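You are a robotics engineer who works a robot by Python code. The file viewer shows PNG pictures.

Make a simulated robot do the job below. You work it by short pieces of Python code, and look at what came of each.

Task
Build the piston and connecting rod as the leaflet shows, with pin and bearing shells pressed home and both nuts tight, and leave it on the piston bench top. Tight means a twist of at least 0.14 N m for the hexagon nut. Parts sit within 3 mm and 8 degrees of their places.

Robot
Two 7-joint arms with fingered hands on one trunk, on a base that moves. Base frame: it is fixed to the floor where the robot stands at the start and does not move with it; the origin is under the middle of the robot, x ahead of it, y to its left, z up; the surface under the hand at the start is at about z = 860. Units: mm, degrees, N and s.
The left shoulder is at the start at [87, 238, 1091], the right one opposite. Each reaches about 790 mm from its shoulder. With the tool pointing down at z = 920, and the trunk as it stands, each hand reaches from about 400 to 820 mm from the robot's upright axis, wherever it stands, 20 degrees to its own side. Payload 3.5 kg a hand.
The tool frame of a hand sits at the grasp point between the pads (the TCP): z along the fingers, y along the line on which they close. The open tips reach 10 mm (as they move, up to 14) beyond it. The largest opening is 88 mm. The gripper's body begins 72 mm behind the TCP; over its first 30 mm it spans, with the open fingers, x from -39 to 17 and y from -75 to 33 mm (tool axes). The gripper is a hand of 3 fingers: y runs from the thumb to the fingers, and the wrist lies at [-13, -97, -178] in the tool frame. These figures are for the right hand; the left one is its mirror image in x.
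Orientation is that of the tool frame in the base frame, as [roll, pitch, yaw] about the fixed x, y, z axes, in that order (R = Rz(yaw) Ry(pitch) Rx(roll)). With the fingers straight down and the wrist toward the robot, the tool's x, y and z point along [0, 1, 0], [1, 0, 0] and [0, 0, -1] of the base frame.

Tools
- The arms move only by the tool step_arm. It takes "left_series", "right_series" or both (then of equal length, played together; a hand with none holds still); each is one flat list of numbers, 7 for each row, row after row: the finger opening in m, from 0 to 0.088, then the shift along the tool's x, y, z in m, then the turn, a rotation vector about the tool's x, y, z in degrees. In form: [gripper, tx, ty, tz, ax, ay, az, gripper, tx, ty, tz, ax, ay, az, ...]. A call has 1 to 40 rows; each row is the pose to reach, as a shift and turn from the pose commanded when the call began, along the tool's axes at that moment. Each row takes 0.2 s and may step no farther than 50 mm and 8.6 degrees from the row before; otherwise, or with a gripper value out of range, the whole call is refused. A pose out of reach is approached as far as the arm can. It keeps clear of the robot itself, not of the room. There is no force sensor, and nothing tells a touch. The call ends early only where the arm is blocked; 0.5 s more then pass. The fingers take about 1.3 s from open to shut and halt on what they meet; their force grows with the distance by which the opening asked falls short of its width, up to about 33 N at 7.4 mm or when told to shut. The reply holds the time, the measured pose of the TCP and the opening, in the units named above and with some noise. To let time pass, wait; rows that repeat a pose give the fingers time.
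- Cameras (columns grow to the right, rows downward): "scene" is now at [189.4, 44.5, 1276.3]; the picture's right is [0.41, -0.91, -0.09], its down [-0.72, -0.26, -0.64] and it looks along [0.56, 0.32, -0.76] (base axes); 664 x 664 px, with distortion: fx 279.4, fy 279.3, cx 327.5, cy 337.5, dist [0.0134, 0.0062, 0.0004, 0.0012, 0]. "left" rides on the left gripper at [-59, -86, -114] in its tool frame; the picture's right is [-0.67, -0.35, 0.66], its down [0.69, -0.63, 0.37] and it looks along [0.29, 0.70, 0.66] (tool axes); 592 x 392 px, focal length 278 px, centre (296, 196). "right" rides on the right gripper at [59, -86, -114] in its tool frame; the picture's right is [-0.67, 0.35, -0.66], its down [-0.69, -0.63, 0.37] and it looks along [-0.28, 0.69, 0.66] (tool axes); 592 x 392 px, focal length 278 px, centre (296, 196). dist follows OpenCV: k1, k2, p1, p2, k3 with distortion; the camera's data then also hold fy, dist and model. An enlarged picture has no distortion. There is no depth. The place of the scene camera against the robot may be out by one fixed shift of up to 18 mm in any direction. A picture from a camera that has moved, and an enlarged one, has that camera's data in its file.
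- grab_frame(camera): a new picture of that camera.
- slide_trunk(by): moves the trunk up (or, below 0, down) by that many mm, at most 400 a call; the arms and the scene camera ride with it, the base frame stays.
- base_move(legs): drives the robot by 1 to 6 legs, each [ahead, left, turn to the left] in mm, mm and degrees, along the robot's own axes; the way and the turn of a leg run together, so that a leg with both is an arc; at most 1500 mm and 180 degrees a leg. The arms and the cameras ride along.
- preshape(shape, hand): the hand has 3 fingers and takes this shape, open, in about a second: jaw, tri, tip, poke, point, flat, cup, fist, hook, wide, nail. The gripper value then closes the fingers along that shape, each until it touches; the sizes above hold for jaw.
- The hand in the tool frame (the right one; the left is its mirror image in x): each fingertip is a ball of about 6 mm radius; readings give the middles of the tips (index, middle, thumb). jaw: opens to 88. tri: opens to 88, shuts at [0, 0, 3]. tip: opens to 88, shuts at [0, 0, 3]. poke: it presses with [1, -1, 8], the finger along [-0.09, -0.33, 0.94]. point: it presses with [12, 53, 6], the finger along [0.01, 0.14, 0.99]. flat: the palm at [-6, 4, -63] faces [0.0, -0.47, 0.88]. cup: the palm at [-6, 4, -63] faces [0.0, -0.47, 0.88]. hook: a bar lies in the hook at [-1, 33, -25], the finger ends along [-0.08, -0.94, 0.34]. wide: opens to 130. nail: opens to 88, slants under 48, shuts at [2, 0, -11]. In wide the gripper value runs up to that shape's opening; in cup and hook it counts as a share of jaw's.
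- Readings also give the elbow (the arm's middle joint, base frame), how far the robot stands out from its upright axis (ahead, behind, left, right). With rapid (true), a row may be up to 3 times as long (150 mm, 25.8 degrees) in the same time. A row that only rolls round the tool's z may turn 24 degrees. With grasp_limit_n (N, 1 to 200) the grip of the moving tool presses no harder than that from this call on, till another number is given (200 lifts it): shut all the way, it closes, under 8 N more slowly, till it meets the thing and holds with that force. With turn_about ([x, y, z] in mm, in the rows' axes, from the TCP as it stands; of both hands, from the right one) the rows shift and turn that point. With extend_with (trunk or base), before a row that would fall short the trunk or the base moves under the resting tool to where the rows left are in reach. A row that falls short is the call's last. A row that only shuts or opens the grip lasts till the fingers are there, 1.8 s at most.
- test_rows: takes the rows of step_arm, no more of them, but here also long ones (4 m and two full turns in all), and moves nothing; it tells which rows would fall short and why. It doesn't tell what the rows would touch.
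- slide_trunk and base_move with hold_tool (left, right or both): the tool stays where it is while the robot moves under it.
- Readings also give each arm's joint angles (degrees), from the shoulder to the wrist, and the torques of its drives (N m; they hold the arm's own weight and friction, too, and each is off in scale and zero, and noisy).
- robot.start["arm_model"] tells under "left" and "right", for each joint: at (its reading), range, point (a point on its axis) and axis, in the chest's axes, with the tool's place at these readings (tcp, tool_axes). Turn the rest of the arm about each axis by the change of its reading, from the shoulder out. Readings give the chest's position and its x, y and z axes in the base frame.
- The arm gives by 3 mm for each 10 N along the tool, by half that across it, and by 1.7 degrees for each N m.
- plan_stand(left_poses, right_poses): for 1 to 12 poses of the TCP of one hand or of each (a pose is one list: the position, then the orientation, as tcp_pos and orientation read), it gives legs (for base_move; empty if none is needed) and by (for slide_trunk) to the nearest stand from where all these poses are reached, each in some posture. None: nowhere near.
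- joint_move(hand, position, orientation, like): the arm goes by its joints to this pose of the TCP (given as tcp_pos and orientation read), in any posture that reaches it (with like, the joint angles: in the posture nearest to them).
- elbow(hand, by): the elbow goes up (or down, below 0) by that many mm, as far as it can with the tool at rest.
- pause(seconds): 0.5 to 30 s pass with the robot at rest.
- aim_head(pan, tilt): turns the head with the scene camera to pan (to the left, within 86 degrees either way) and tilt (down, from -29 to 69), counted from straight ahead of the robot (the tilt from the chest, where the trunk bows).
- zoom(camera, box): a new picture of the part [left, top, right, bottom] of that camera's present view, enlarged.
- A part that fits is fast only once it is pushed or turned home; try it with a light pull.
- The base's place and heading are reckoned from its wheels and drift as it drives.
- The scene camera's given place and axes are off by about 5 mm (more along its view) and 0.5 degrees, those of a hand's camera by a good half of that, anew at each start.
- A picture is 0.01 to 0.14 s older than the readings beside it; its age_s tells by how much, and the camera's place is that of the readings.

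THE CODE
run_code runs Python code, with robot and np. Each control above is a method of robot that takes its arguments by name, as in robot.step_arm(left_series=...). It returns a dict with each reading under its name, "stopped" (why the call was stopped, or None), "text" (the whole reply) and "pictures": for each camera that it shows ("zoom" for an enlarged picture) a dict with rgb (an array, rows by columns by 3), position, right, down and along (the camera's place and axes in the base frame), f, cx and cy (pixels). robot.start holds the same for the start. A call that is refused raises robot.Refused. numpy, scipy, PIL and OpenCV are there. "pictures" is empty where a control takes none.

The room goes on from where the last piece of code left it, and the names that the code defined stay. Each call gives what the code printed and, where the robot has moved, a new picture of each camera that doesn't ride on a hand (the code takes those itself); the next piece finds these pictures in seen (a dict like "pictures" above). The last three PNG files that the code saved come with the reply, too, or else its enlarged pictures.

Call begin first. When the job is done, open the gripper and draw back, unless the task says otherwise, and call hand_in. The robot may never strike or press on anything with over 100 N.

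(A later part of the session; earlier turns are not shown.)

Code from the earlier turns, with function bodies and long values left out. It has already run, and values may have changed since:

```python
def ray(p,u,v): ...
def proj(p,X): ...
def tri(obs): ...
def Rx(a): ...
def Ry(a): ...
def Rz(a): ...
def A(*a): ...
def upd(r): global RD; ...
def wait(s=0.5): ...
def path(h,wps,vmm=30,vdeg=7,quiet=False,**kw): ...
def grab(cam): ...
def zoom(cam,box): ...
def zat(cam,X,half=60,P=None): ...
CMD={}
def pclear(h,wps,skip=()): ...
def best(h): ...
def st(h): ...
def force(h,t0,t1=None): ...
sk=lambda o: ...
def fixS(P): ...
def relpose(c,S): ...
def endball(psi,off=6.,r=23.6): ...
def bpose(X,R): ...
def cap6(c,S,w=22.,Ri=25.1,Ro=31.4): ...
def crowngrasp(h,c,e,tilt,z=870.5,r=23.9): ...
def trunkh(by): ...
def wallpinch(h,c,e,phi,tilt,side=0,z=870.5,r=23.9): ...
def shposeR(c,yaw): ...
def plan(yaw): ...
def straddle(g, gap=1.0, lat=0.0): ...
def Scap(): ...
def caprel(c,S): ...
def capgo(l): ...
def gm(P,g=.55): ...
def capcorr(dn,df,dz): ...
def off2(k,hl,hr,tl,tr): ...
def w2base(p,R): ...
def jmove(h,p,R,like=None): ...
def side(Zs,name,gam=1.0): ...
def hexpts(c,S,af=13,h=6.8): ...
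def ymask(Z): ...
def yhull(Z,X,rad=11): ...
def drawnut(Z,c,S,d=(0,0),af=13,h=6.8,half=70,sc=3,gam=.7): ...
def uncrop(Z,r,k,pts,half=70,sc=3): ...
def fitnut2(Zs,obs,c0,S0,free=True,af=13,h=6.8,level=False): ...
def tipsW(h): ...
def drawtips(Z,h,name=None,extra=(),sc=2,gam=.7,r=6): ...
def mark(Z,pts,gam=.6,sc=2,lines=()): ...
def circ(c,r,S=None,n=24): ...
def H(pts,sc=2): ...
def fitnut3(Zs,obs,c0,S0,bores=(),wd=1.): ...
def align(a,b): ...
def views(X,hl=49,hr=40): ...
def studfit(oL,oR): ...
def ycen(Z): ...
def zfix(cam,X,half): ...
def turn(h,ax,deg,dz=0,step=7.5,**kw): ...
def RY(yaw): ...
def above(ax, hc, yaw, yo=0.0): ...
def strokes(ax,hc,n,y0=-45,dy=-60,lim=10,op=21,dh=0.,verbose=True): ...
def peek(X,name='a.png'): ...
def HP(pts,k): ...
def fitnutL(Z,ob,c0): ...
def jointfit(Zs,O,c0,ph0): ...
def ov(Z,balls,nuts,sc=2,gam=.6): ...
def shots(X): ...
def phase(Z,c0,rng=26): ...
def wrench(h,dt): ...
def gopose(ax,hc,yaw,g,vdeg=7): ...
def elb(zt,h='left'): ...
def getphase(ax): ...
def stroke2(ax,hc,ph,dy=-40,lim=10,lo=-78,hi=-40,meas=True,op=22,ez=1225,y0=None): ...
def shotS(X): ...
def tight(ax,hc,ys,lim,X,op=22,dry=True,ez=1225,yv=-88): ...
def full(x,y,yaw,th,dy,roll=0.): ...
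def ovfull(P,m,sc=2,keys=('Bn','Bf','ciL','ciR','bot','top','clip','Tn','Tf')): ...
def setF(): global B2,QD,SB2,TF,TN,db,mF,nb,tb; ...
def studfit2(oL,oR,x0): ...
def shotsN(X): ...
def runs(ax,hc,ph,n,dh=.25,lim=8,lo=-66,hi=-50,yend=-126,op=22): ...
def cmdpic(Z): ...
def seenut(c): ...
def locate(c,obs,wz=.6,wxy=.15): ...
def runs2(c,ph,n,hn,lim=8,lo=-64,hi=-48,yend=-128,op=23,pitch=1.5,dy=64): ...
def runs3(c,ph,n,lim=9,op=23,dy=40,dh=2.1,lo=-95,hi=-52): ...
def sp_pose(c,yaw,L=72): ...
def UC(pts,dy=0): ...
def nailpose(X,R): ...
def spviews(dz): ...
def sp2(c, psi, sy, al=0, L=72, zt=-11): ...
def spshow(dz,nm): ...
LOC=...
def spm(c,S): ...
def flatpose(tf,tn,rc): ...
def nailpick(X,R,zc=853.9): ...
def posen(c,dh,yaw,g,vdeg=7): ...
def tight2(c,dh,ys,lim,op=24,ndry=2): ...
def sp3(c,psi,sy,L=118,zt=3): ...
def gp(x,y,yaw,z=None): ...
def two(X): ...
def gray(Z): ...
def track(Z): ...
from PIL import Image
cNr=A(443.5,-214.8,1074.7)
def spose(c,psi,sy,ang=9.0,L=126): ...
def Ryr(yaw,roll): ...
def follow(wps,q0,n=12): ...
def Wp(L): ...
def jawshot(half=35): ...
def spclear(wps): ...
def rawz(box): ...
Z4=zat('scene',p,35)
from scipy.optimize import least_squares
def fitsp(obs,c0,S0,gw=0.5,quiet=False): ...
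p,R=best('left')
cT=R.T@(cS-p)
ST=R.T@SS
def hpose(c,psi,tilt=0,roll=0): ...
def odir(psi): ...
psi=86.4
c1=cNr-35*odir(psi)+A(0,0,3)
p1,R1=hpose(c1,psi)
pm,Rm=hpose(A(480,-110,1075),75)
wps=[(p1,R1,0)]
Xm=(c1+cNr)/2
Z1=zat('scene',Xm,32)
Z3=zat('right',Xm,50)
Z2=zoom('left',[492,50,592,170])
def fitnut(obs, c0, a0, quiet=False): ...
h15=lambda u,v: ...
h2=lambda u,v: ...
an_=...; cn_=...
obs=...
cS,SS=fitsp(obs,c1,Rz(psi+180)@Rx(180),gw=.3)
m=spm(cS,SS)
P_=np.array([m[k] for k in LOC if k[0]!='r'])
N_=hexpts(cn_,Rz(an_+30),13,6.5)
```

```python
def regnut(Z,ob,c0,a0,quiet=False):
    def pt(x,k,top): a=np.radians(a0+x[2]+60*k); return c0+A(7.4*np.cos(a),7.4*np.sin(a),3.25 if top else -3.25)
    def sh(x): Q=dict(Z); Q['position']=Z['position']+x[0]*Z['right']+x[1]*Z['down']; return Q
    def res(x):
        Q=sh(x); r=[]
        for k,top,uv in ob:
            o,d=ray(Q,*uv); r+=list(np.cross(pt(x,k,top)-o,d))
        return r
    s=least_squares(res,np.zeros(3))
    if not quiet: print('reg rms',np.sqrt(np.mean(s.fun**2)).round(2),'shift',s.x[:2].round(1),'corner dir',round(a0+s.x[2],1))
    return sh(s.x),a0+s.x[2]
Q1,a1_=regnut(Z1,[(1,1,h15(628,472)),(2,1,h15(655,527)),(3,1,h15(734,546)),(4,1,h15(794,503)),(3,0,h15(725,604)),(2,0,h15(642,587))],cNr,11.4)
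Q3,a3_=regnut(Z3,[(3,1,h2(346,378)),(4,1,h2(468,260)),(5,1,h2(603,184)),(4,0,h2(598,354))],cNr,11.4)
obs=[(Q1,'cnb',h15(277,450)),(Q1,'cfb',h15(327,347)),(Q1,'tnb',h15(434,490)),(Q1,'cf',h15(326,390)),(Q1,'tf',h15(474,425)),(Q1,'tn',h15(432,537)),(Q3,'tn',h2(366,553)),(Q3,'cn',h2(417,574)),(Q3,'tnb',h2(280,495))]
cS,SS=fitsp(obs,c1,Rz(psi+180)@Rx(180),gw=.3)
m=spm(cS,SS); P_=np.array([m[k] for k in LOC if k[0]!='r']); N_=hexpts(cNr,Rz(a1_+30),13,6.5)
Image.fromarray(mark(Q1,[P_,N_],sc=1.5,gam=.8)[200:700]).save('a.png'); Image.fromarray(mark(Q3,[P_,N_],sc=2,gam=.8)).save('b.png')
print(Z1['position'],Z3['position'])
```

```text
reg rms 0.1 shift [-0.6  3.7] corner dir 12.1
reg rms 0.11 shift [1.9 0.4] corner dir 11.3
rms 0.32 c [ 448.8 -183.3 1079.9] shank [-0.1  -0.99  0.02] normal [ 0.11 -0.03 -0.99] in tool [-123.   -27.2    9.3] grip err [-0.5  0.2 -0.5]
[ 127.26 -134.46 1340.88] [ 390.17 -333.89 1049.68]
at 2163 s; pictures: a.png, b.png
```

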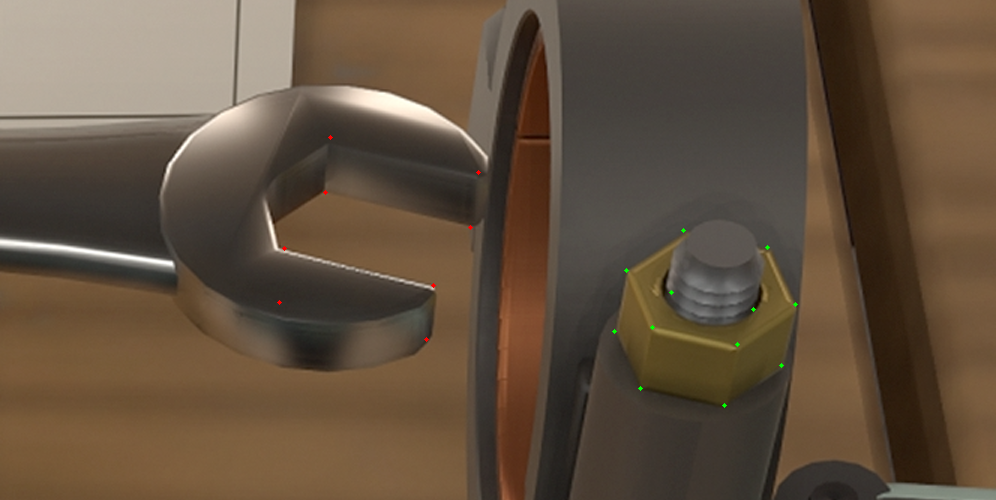

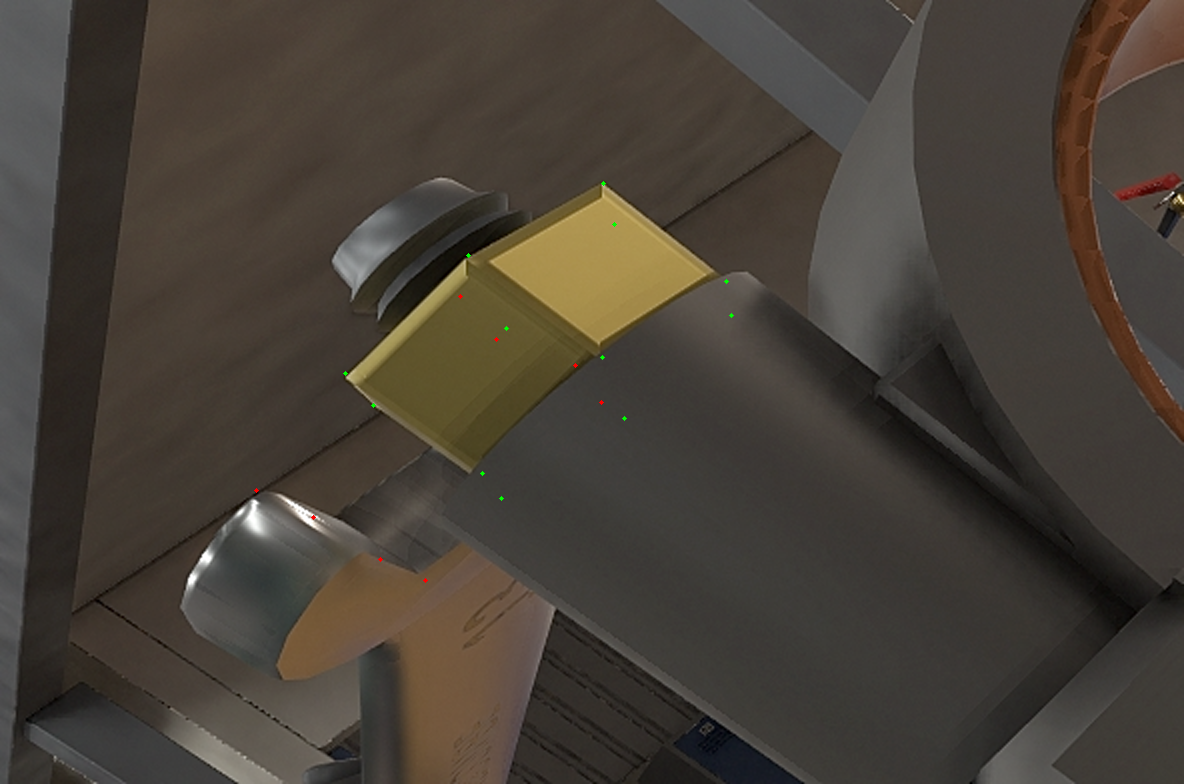

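```python
def setgrip(cS,SS):
    global cT,ST
    p,R=CMD['left']; cT=R.T@(cS-p); ST=R.T@SS
setgrip(cS,SS)
c2=cNr-19*odir(psi)+A(0,0,2.5)
p2,R2=hpose(c2,psi,0,1); print(p2,R2.round(2),hpose(c2,psi)[1].round(2))
p2,R2=hpose(c2,psi); print(pclear('left',[(p2,R2,0)]))
path('left',[(p2,R2,0)],vmm=3,vdeg=1.5)
def boxfor(cam,X,half):
    P=grab(cam); u=proj(P,X)[0]; hh=half if cam=='scene' else half*392/592
    return [float(round(u[0]-half)),float(round(u[1]-hh)),float(round(u[0]+half)),float(round(u[1]+hh))]
BS=boxfor('scene',cNr+A(2,8,0),28); BR=boxfor('right',cNr+A(-3,0,2),50); print(BS,BR)
def pair():
    global Z1,Z3
    Z1=zoom('scene',BS); Z3=zoom('right',BR)
    return Z1,Z3
pair()
Image.fromarray(mark(Z1,[],sc=1.5,gam=.8)).save('a.png'); Image.fromarray(mark(Z3,[],sc=2,gam=.8)).save('b.png')
```

```text
[ 457.62  -70.46 1079.34] [[ 0.14  0.    0.99]
 [ 0.97  0.2  -0.14]
 [-0.2   0.98  0.02]] [[ 0.13  0.02  0.99]
 [ 0.97  0.2  -0.14]
 [-0.2   0.98  0.01]]
(95.6, 'table')
left p [ 457.81  -70.82 1079.94] z [ 0.99 -0.14  0.01] y [0.02 0.2  0.98] open 0.0 err [ 0.36 -0.49  1.56] filt [ 0.14 -0.36  0.6 ] [ 0.01 -0.01 -0.12] q [12, 10, -40, 121, 65, 50, -92]
[352.0, 197.0, 408.0, 253.0] [13.0, 144.0, 113.0, 211.0]
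at 2164 s; pictures: scene, a.png, b.png
```

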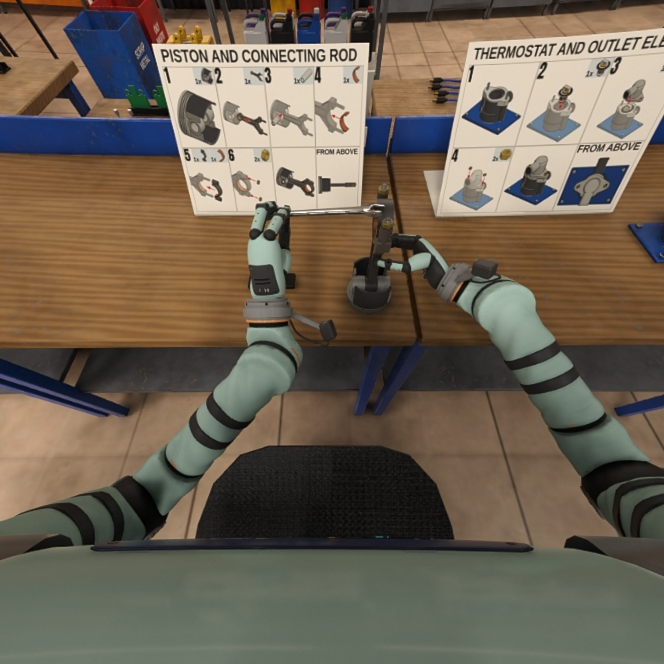

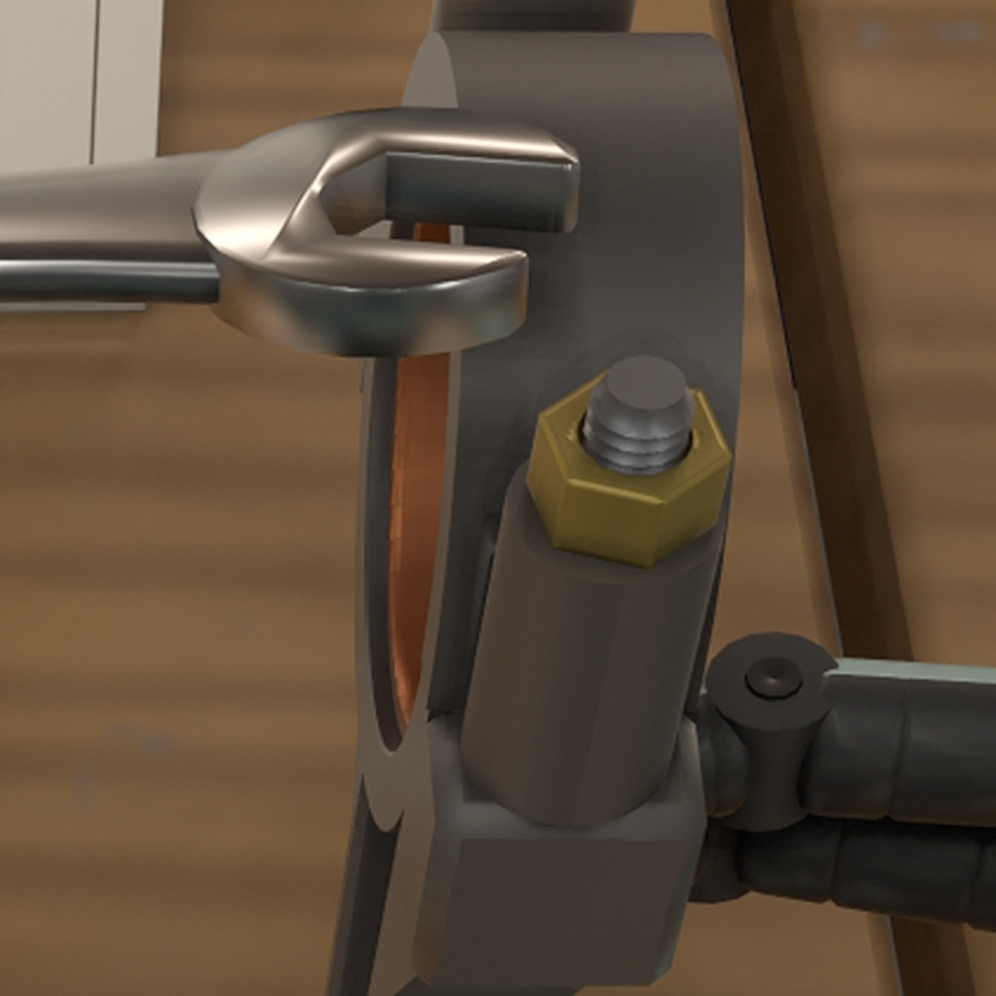

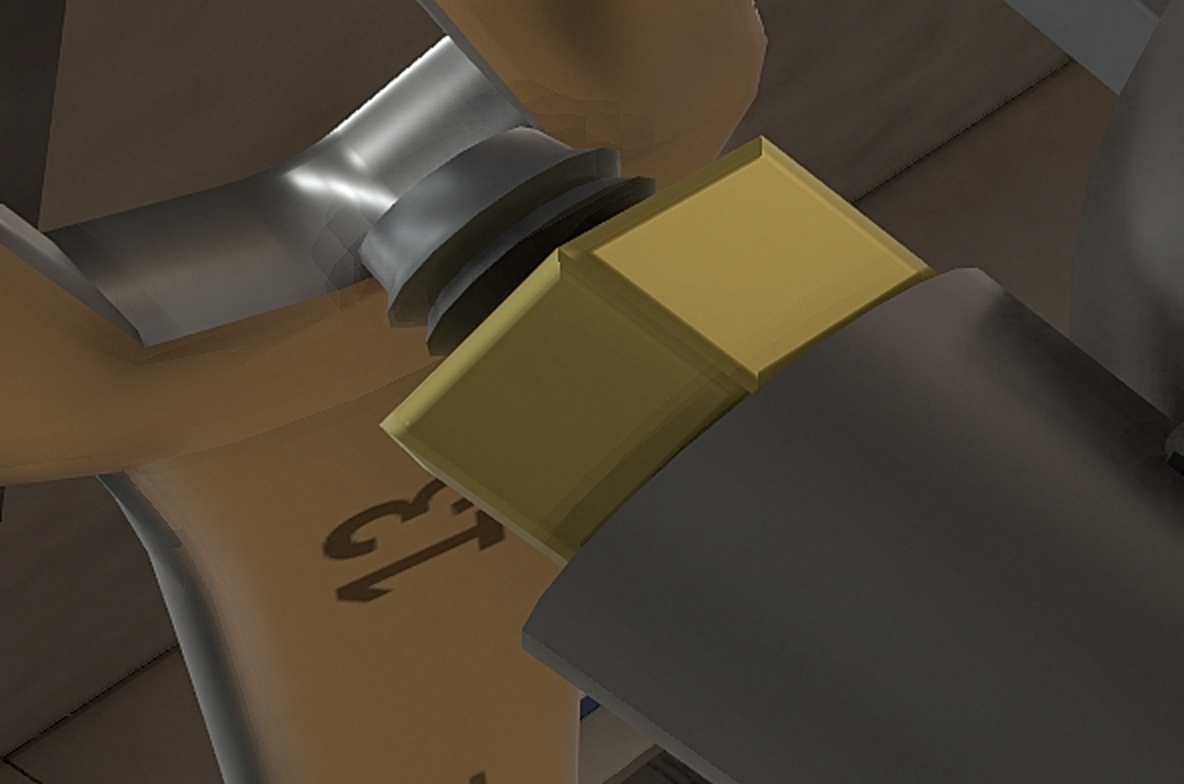

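```python
ims=[]
for i in range(8):
    wait(.5); Z=zoom('scene',BS); ims.append(mark(Z,[],sc=.5,gam=.8)); print(RD['t'],RD['left_fingertips'])
Image.fromarray(np.concatenate([np.concatenate(ims[:4],1),np.concatenate(ims[4:],1)],0)).save('a.png')
```

```text
2164.7 [[-8.1, 4.7, 4.0], [6.8, 5.6, 2.7], [-2.0, -6.5, 1.7]]
2165.2 [[-8.1, 4.7, 4.0], [6.8, 5.6, 2.7], [-2.0, -6.5, 1.7]]
2165.7 [[-8.1, 4.7, 4.0], [6.8, 5.6, 2.7], [-2.0, -6.5, 1.7]]
2166.2 [[-8.1, 3.5, 3.9], [6.8, 5.6, 2.7], [-1.1, -6.7, 2.0]]
2166.7 [[-8.1, 3.5, 3.9], [6.8, 5.6, 2.7], [-1.1, -6.7, 2.0]]
2167.2 [[-8.1, 3.5, 3.9], [6.8, 5.6, 2.7], [-1.1, -6.7, 2.0]]
2167.7 [[-8.1, 3.5, 3.9], [6.8, 5.6, 2.7], [-1.1, -6.7, 2.0]]
2168.2 [[-8.1, 3.5, 3.9], [6.8, 5.6, 2.7], [-1.1, -6.7, 2.0]]
at 2168 s; pictures: scene, a.png
```

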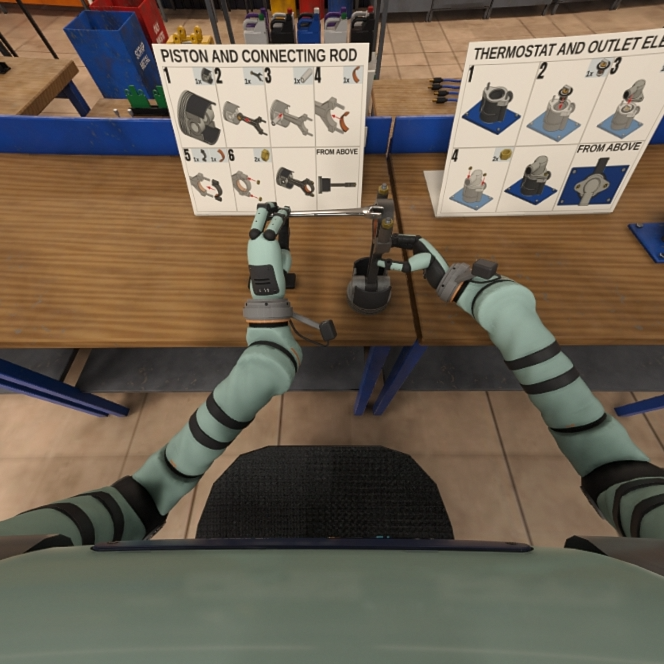

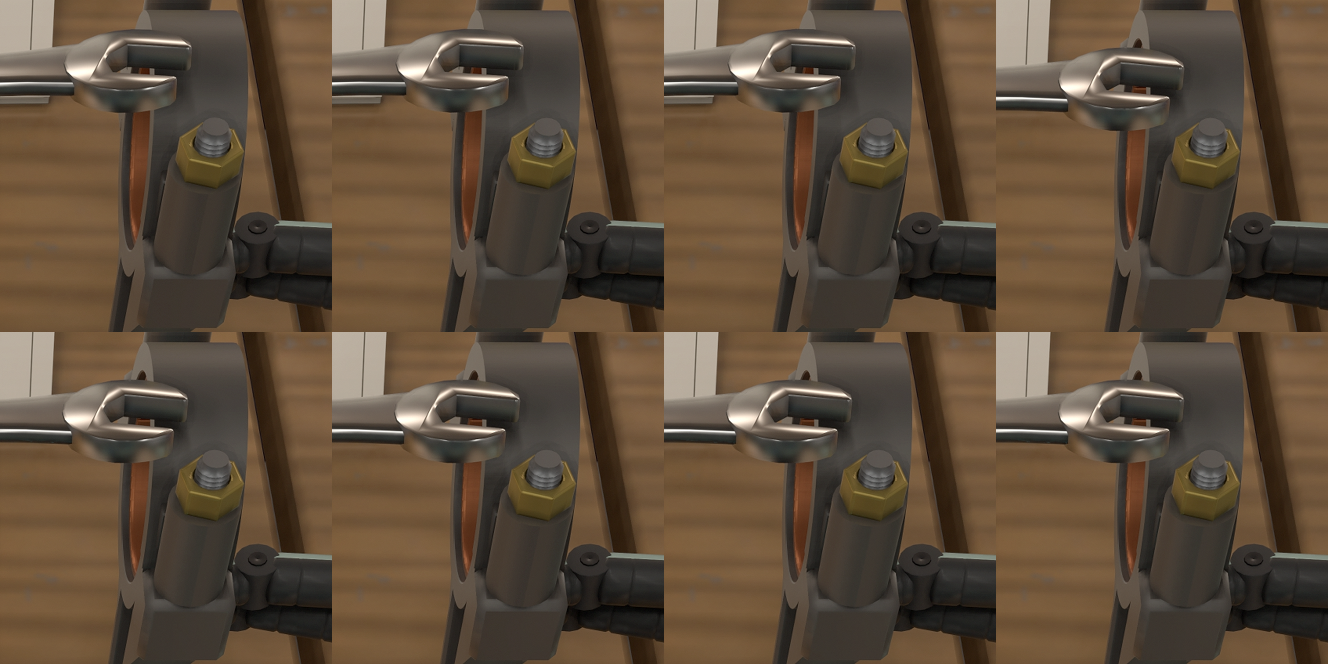

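```python
BR=boxfor('right',cNr+A(-3,0,6),62); pair()
p,R=best('left'); Z4=zoom('left',[280,215,380,281]); Z5=zat('scene',p,28)
Image.fromarray(mark(Z1,[],sc=1.5,gam=.8)[:700]).save('a.png'); Image.fromarray(mark(Z3,[],sc=2,gam=.8)).save('b.png')
Image.fromarray(np.concatenate([mark(Z4,[],sc=1.5,gam=.6),mark(Z5,[],sc=1,gam=.6)[:588]],1)).save('c.png')
```

```text
Traceback (most recent call last):
  File "code322", line 1, in <module>
    BR=boxfor('right',cNr+A(-3,0,6),62); pair()
                                         ~~~~^^
  File "code320", line 15, in pair
    Z1=zoom('scene',BS); Z3=zoom('right',BR)
                            ~~~~^^^^^^^^^^^^
Refused: -8.0 is not a number from 0 to 592
at 2168 s; pictures: 4109_zoom.png
```

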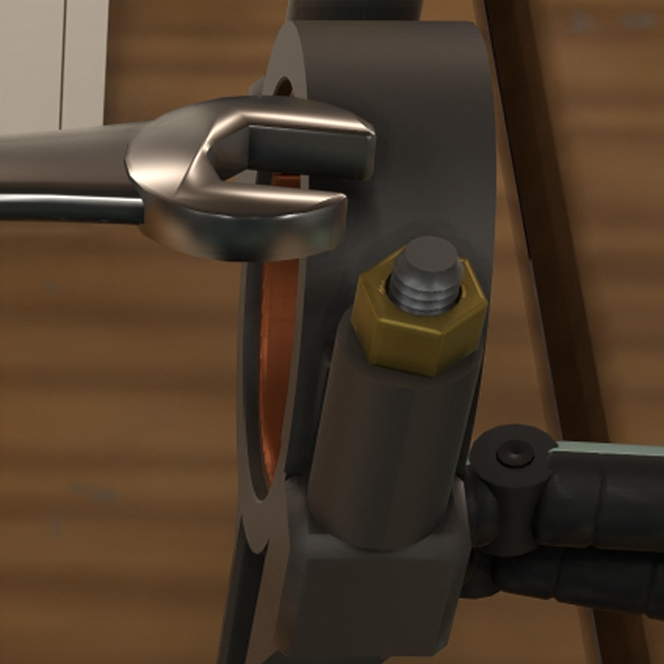

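```python
BR=[0.,122.,130.,208.]; pair()
p,R=best('left'); Z4=zoom('left',[280,215,380,281]); Z5=zat('scene',p,28)
Image.fromarray(mark(Z1,[],sc=1.5,gam=.8)[:700]).save('a.png'); Image.fromarray(mark(Z3,[],sc=2,gam=.8)).save('b.png')
Image.fromarray(np.concatenate([mark(Z4,[],sc=1.5,gam=.6),mark(Z5,[],sc=1,gam=.6)[:588]],1)).save('c.png')
```

```text
at 2168 s; pictures: a.png, b.png, c.png
```

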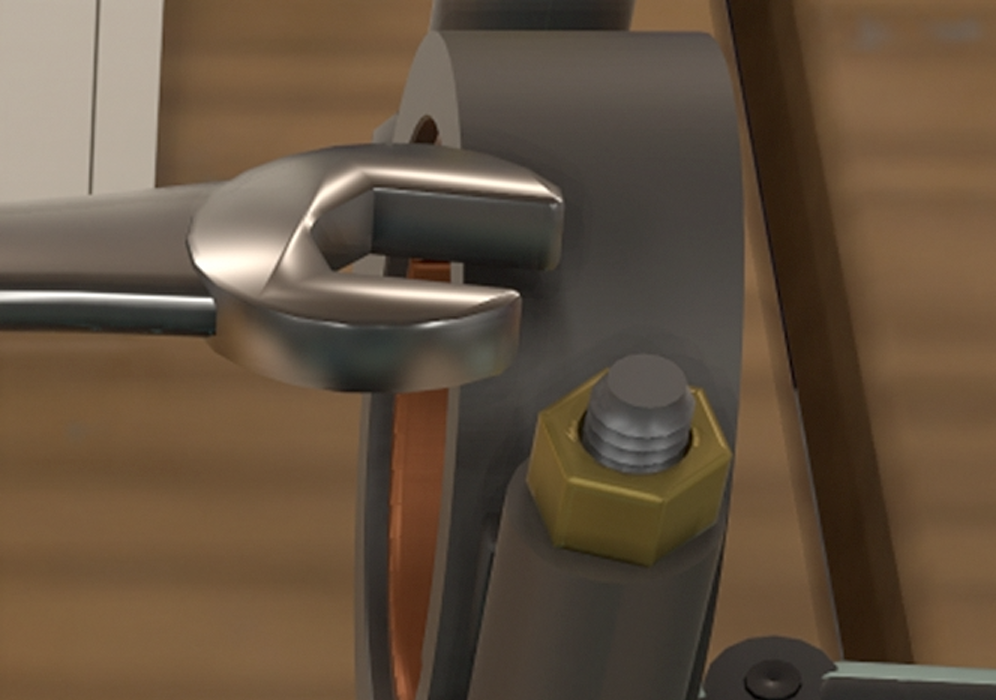

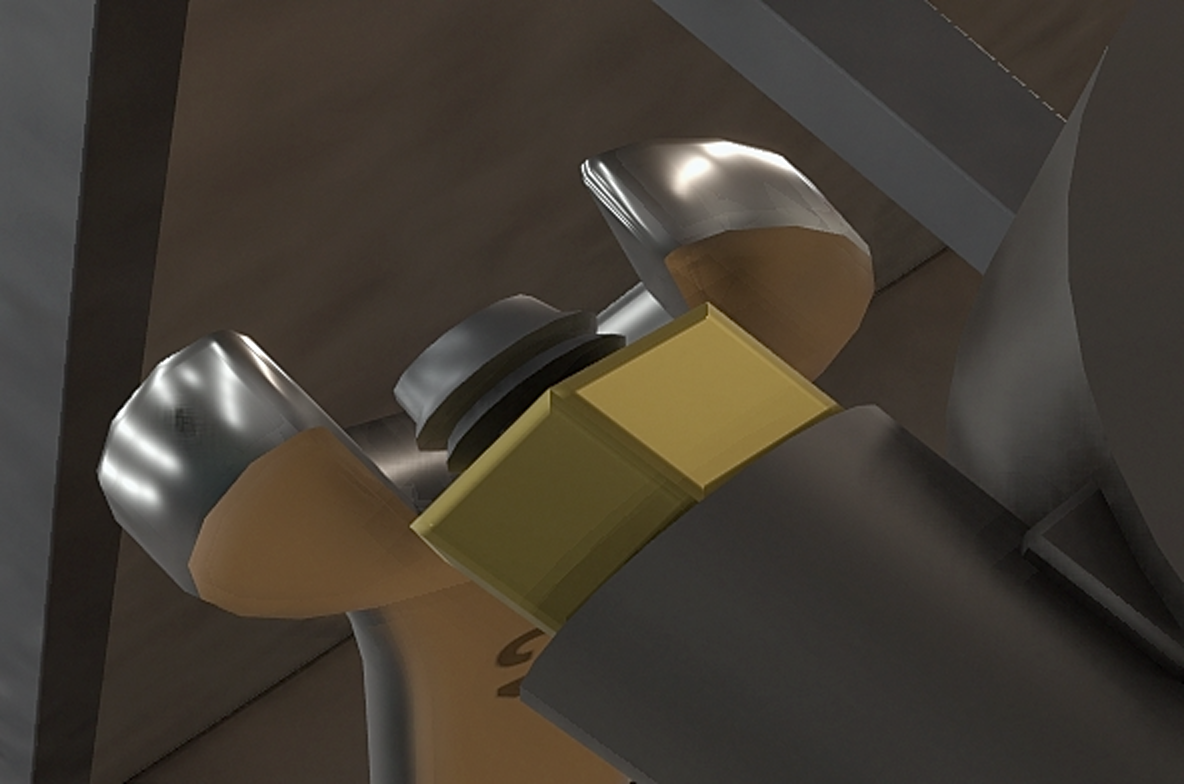

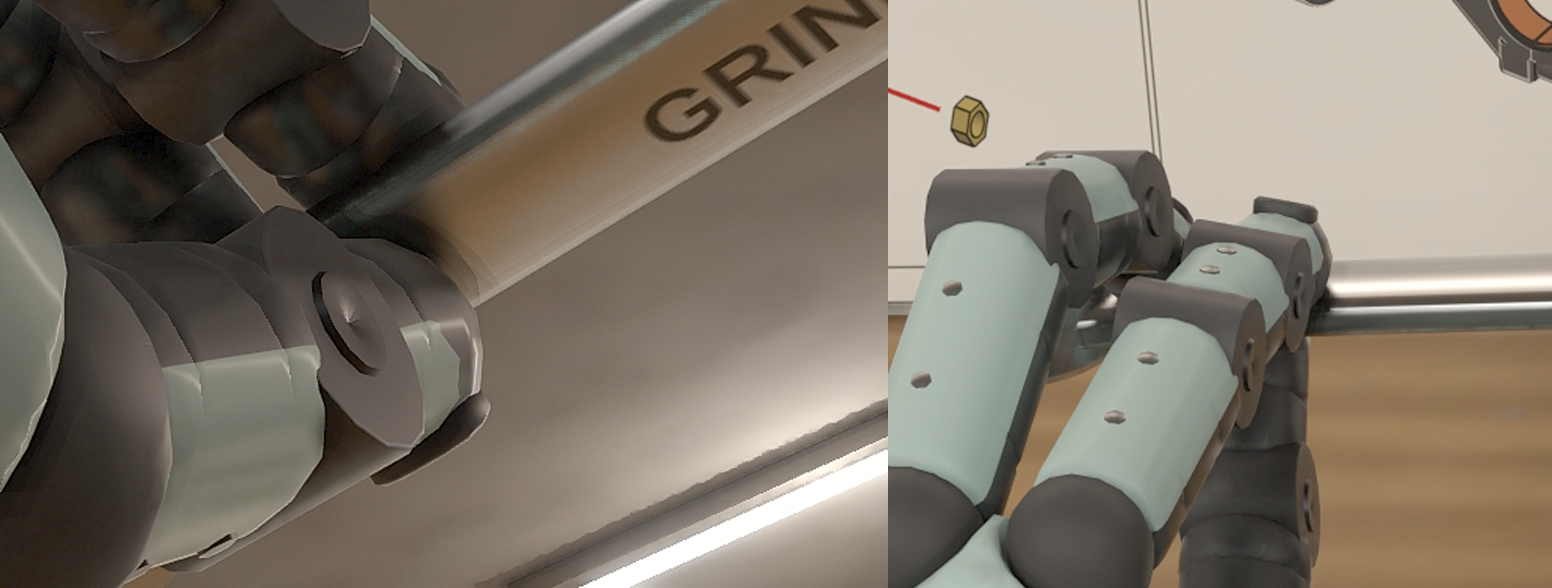

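```python
NS=[(1,1,h15(540,415)),(2,1,h15(567,478)),(3,1,h15(661,502)),(4,1,h15(731,455)),(3,0,h15(650,567)),(2,0,h15(553,545))]
NR=[(3,1,h2(411,528)),(4,1,h2(553,391)),(5,1,h2(708,303)),(4,0,h2(703,498))]
Q1,a1_=regnut(Z1,NS,cNr,11.4); Q3,a3_=regnut(Z3,NR,cNr,11.4)
obs=[(Q1,'cnb',h15(332,271)),(Q1,'cfb',h15(374,188)),(Q1,'tnb',h15(520,292)),(Q1,'cf',h15(372,252)),(Q1,'tf',h15(553,268)),(Q1,'tfb',h15(556,200)),(Q3,'tn',h2(328,430)),(Q3,'tnb',h2(235,333)),(Q3,'tfb',h2(585,168)),(Q3,'tf',h2(665,258))]
cS,SS=fitsp(obs,c2,Rz(psi+180)@Rx(180),gw=.3)
def showfit(cS,SS):
    m=spm(cS,SS); P_=np.array([m[k] for k in LOC if k[0]!='r'])
    Image.fromarray(np.concatenate([mark(Q1,[P_],sc=1.5,gam=.8)[:700],mark(Q3,[P_],sc=2,gam=.8)[:700,:900]],1)).save('a.png')
    print('rel',(cS-cNr).round(1),'psi',round(np.degrees(np.arctan2(-SS[1,0],-SS[0,0])),1),'pitch',round(np.degrees(np.arcsin(SS[2,0])),1),'roll',round(np.degrees(np.arcsin(SS[2,1])),1))
showfit(cS,SS)
for k in ('tn','tnb','tf','tfb'):
    X,e=tri([(Z,*uv) for Z,kk,uv in obs if kk==k]) if sum(kk==k for Z,kk,uv in obs)>1 else (None,None)
    print(k,None if X is None else (SS.T@(X-cS)).round(1),e,LOC[k].round(1))
```

```text
reg rms 0.1 shift [-0.7  3.9] corner dir 10.3
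reg rms 0.13 shift [2.  0.6] corner dir 11.6
rms 0.3 c [ 451.9 -197.  1086.2] shank [-0.05 -1.    0.06] normal [-0.16 -0.05 -0.99] in tool [-124.4  -19.2   11.9] grip err [-0.   0.  -0.5]
rel [ 8.4 17.8 11.5] psi 87.1 pitch 3.6 roll 9.0
tn None None [7.5 8.9 3.1]
tnb [ 7.6  9.  -2.8] [np.float64(0.14), np.float64(0.14)] [ 7.5  8.9 -3.1]
tf [11.3 -4.2  2.7] [np.float64(0.18), np.float64(0.18)] [10.9 -4.1  3.1]
tfb [11.1 -4.6 -2.4] [np.float64(0.22), np.float64(0.22)] [10.9 -4.1 -3.1]
at 2168 s; pictures: a.png
```

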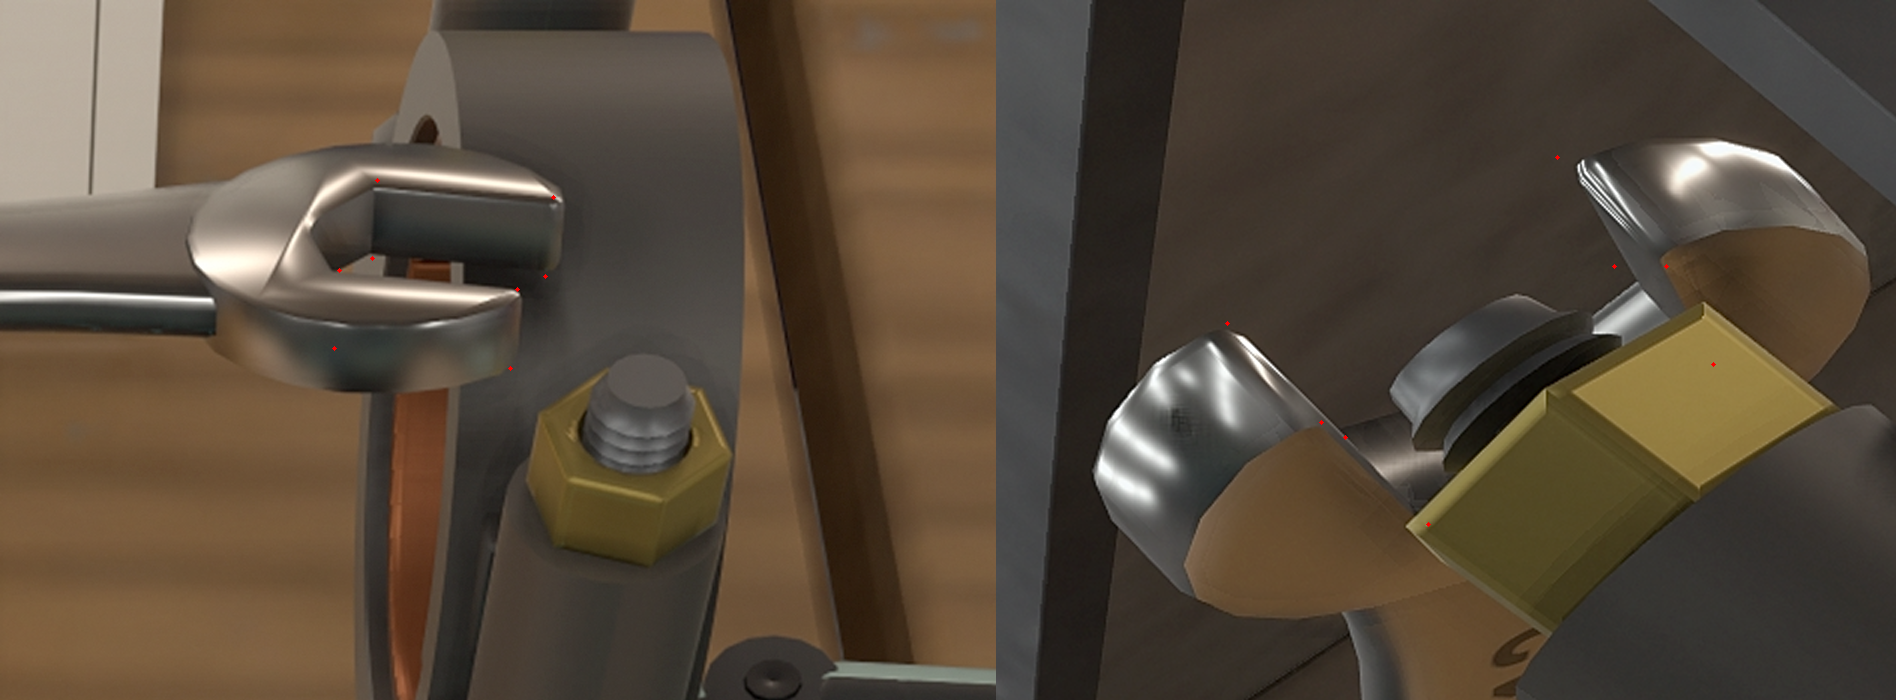

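```python
for k in LOC:
    if k[0]!='r': LOC[k][2]=np.sign(LOC[k][2])*2.75
setgrip(cS,SS)
def tgt(c,psi,tilt=0,roll=0): return c,Rz(psi+180)@Ry(tilt)@Rx(180+roll)
def look(c,S):
    global Q1,Q3
    pair(); Q1,_=regnut(Z1,NS,cNr,11.4,1); Q3,_=regnut(Z3,NR,cNr,11.4,1)
    m=spm(c,S); P_=np.array([m[k] for k in LOC if k[0]!='r'])
    Image.fromarray(mark(Q1,[P_],sc=1.5,gam=.8)[:700]).save('a.png'); Image.fromarray(mark(Q3,[P_],sc=2,gam=.8)).save('b.png'); print(RD['left_fingertips'])
c2=cNr-16.5*odir(psi)+A(0,0,2)
path('left',[(*hpose(c2,psi),0)],vmm=3,vdeg=2)
look(*tgt(c2,psi))
```

```text
left p [ 455.92  -72.8  1077.81] z [ 0.98 -0.15  0.16] y [-0.14  0.15  0.98] open 0.3 err [-0.29 -0.09 -0.29] filt [-0.04 -0.25  0.22] [-0.03 -0.15 -0.26] q [16, 15, -42, 115, 50, 57, -81]
[[-8.0, 4.5, 3.9], [6.8, 5.6, 2.7], [-0.2, -7.2, 1.6]]
at 2170 s; pictures: scene, a.png, b.png
```

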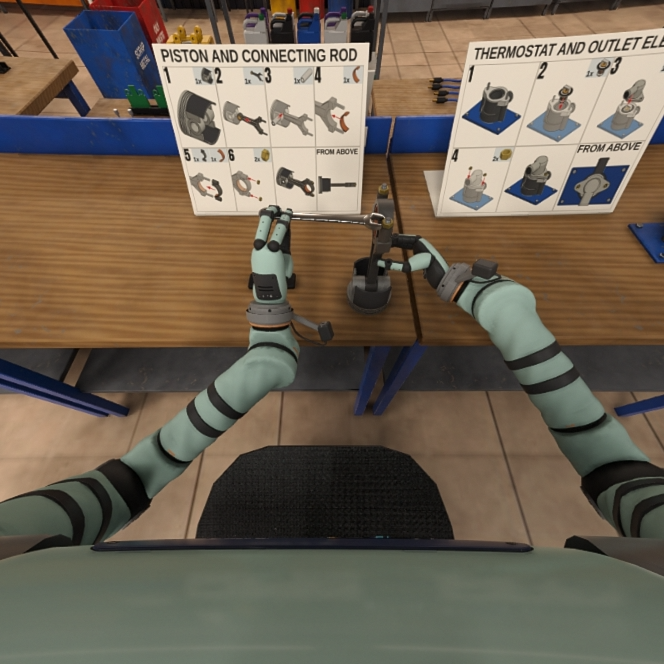

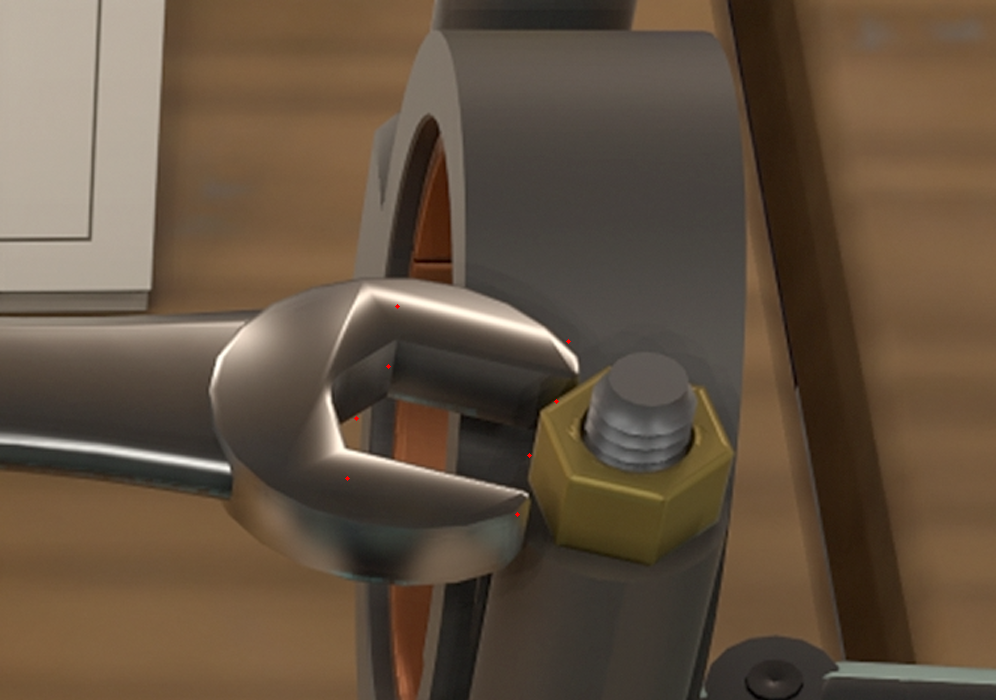

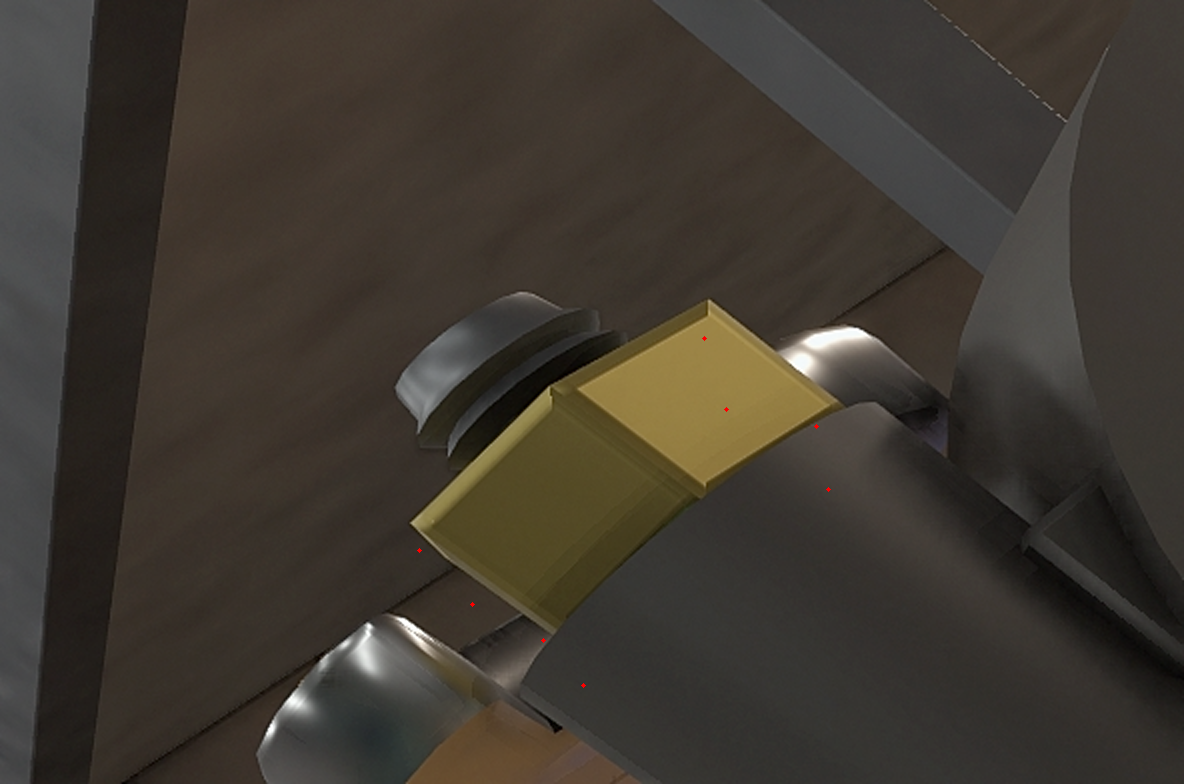

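```python
obs=[(Q1,'cnb',h15(343,448)),(Q1,'cfb',h15(396,341)),(Q1,'tnb',h15(527,494)),(Q1,'cf',h15(389,399)),(Q1,'tn',h15(518,550)),(Q3,'tn',h2(497,701)),(Q3,'tnb',h2(392,614)),(Q3,'cn',h2(558,730))]
cS,SS=fitsp(obs,c2,Rz(psi+180)@Rx(180),gw=.3); showfit(cS,SS); print((cS-c2).round(1))
```

```text
rms 0.2 c [ 446.3 -198.9 1075.7] shank [-0.08 -1.   -0.01] normal [-0.    0.01 -1.  ] in tool [-124.6  -19.7    9.3] grip err [ 0.2 -0.  -0.1]
rel [ 2.8 15.9  1. ] psi 85.2 pitch -0.5 roll 0.3
[-2.5  0.3 -1. ]
at 2170 s; pictures: a.png
```

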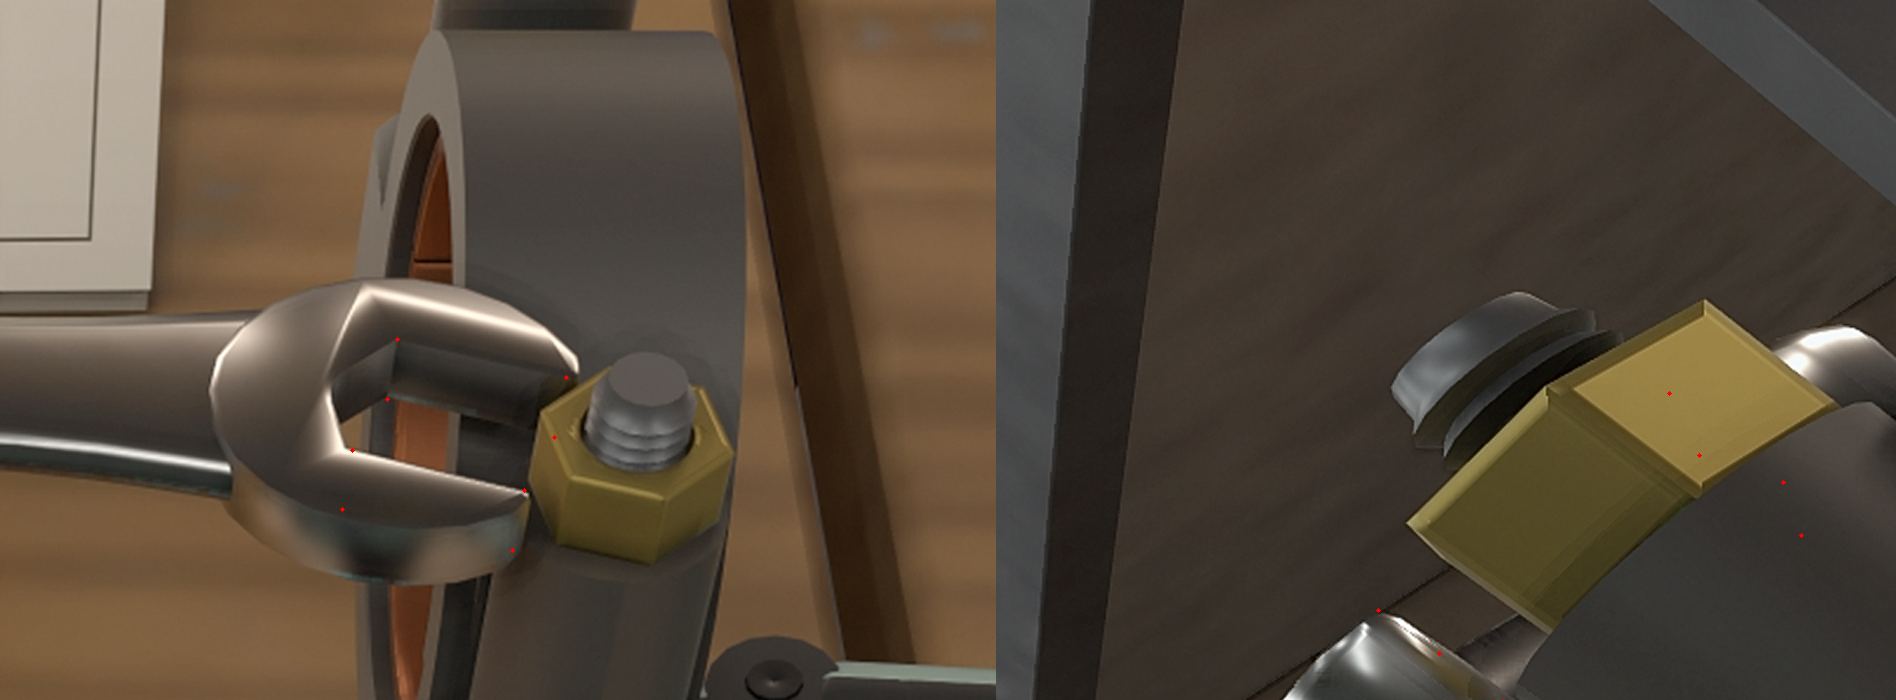

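```python
setgrip(cS,SS)
t0L=np.array(RD['left_joint torques']); t0R=np.array(RD['right_joint torques'])
ca=cNr-16.5*odir(psi)+A(0,0,3.2); cb=cNr-9*odir(psi)+A(0,0,3.0)
path('left',[(*hpose(ca,psi),0),(*hpose(cb,psi),0)],vmm=2.5,vdeg=2)
look(*tgt(cb,psi)); print(force('left',t0L).round(1),force('right',t0R).round(1))
```

```text
left p [ 453.13  -79.8  1078.37] z [ 0.98 -0.13  0.16] y [-0.14  0.15  0.98] open 0.4 err [-0.72  0.34 -0.99] filt [-0.29 -0.03 -0.22] [ 0.08  0.27 -0.26] q [16, 13, -43, 114, 48, 57, -82]
[[-8.0, 4.5, 3.9], [6.8, 5.6, 2.7], [-0.2, -7.2, 1.6]]
[-1.2 -0.2 -0.7] [-0.5  0.1  0.7]
at 2171 s; pictures: scene, a.png, b.png
```

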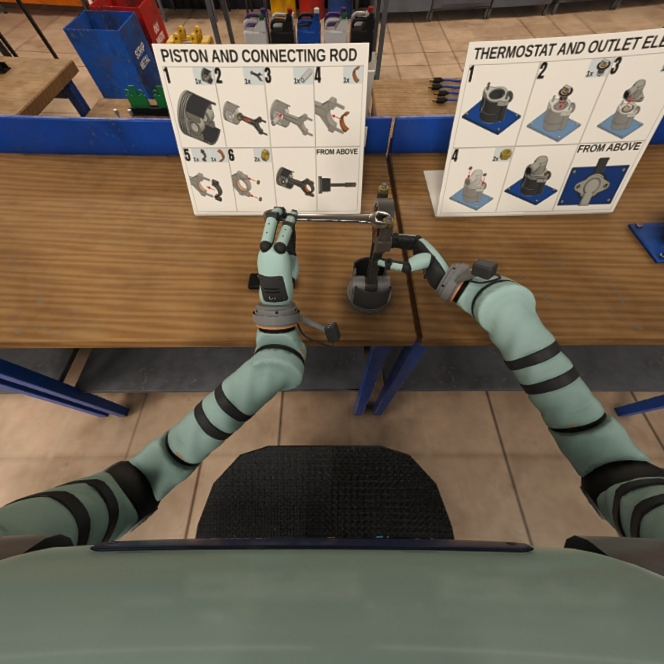

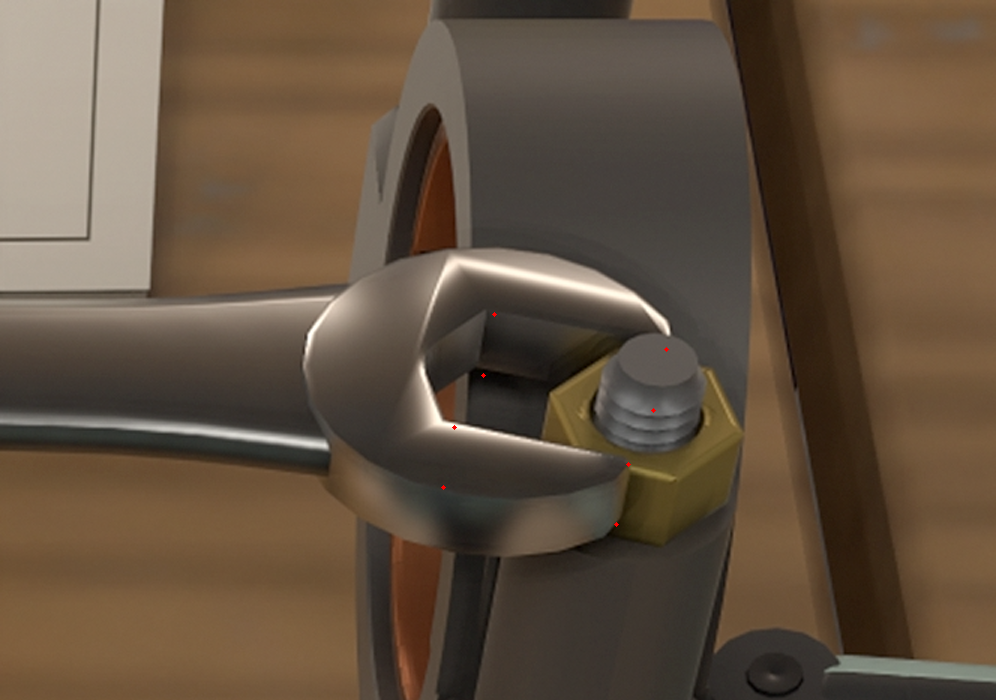

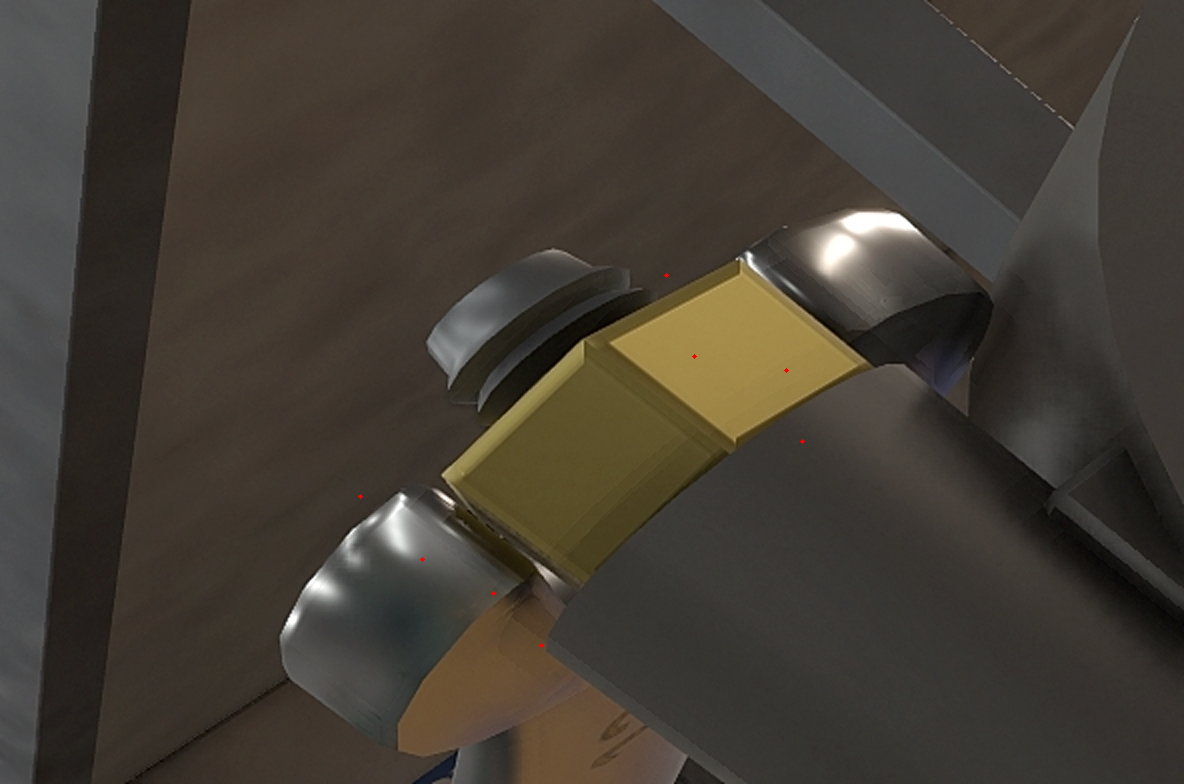

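```python
cb=cNr+A(1,0,0)-1.2*odir(psi)+A(0,0,3.0)
path('left',[(*hpose(cb,psi),0)],vmm=2,vdeg=2)
look(*tgt(cb,psi)); print(force('left',t0L).round(1),force('right',t0R).round(1))
```

```text
left p [ 451.62  -87.38 1078.45] z [ 0.98 -0.13  0.16] y [-0.14  0.15  0.98] open 0.4 err [-0.36 -0.6   0.01] filt [-0.31 -0.23 -0.14] [ 0.08  0.27 -0.36] q [16, 12, -44, 114, 48, 57, -83]
[[-8.0, 4.5, 3.9], [6.8, 5.6, 2.7], [-0.2, -7.2, 1.6]]
[-0.8 -0.  -0.6] [-0.4 -0.4  1. ]
at 2172 s; pictures: scene, a.png, b.png
```

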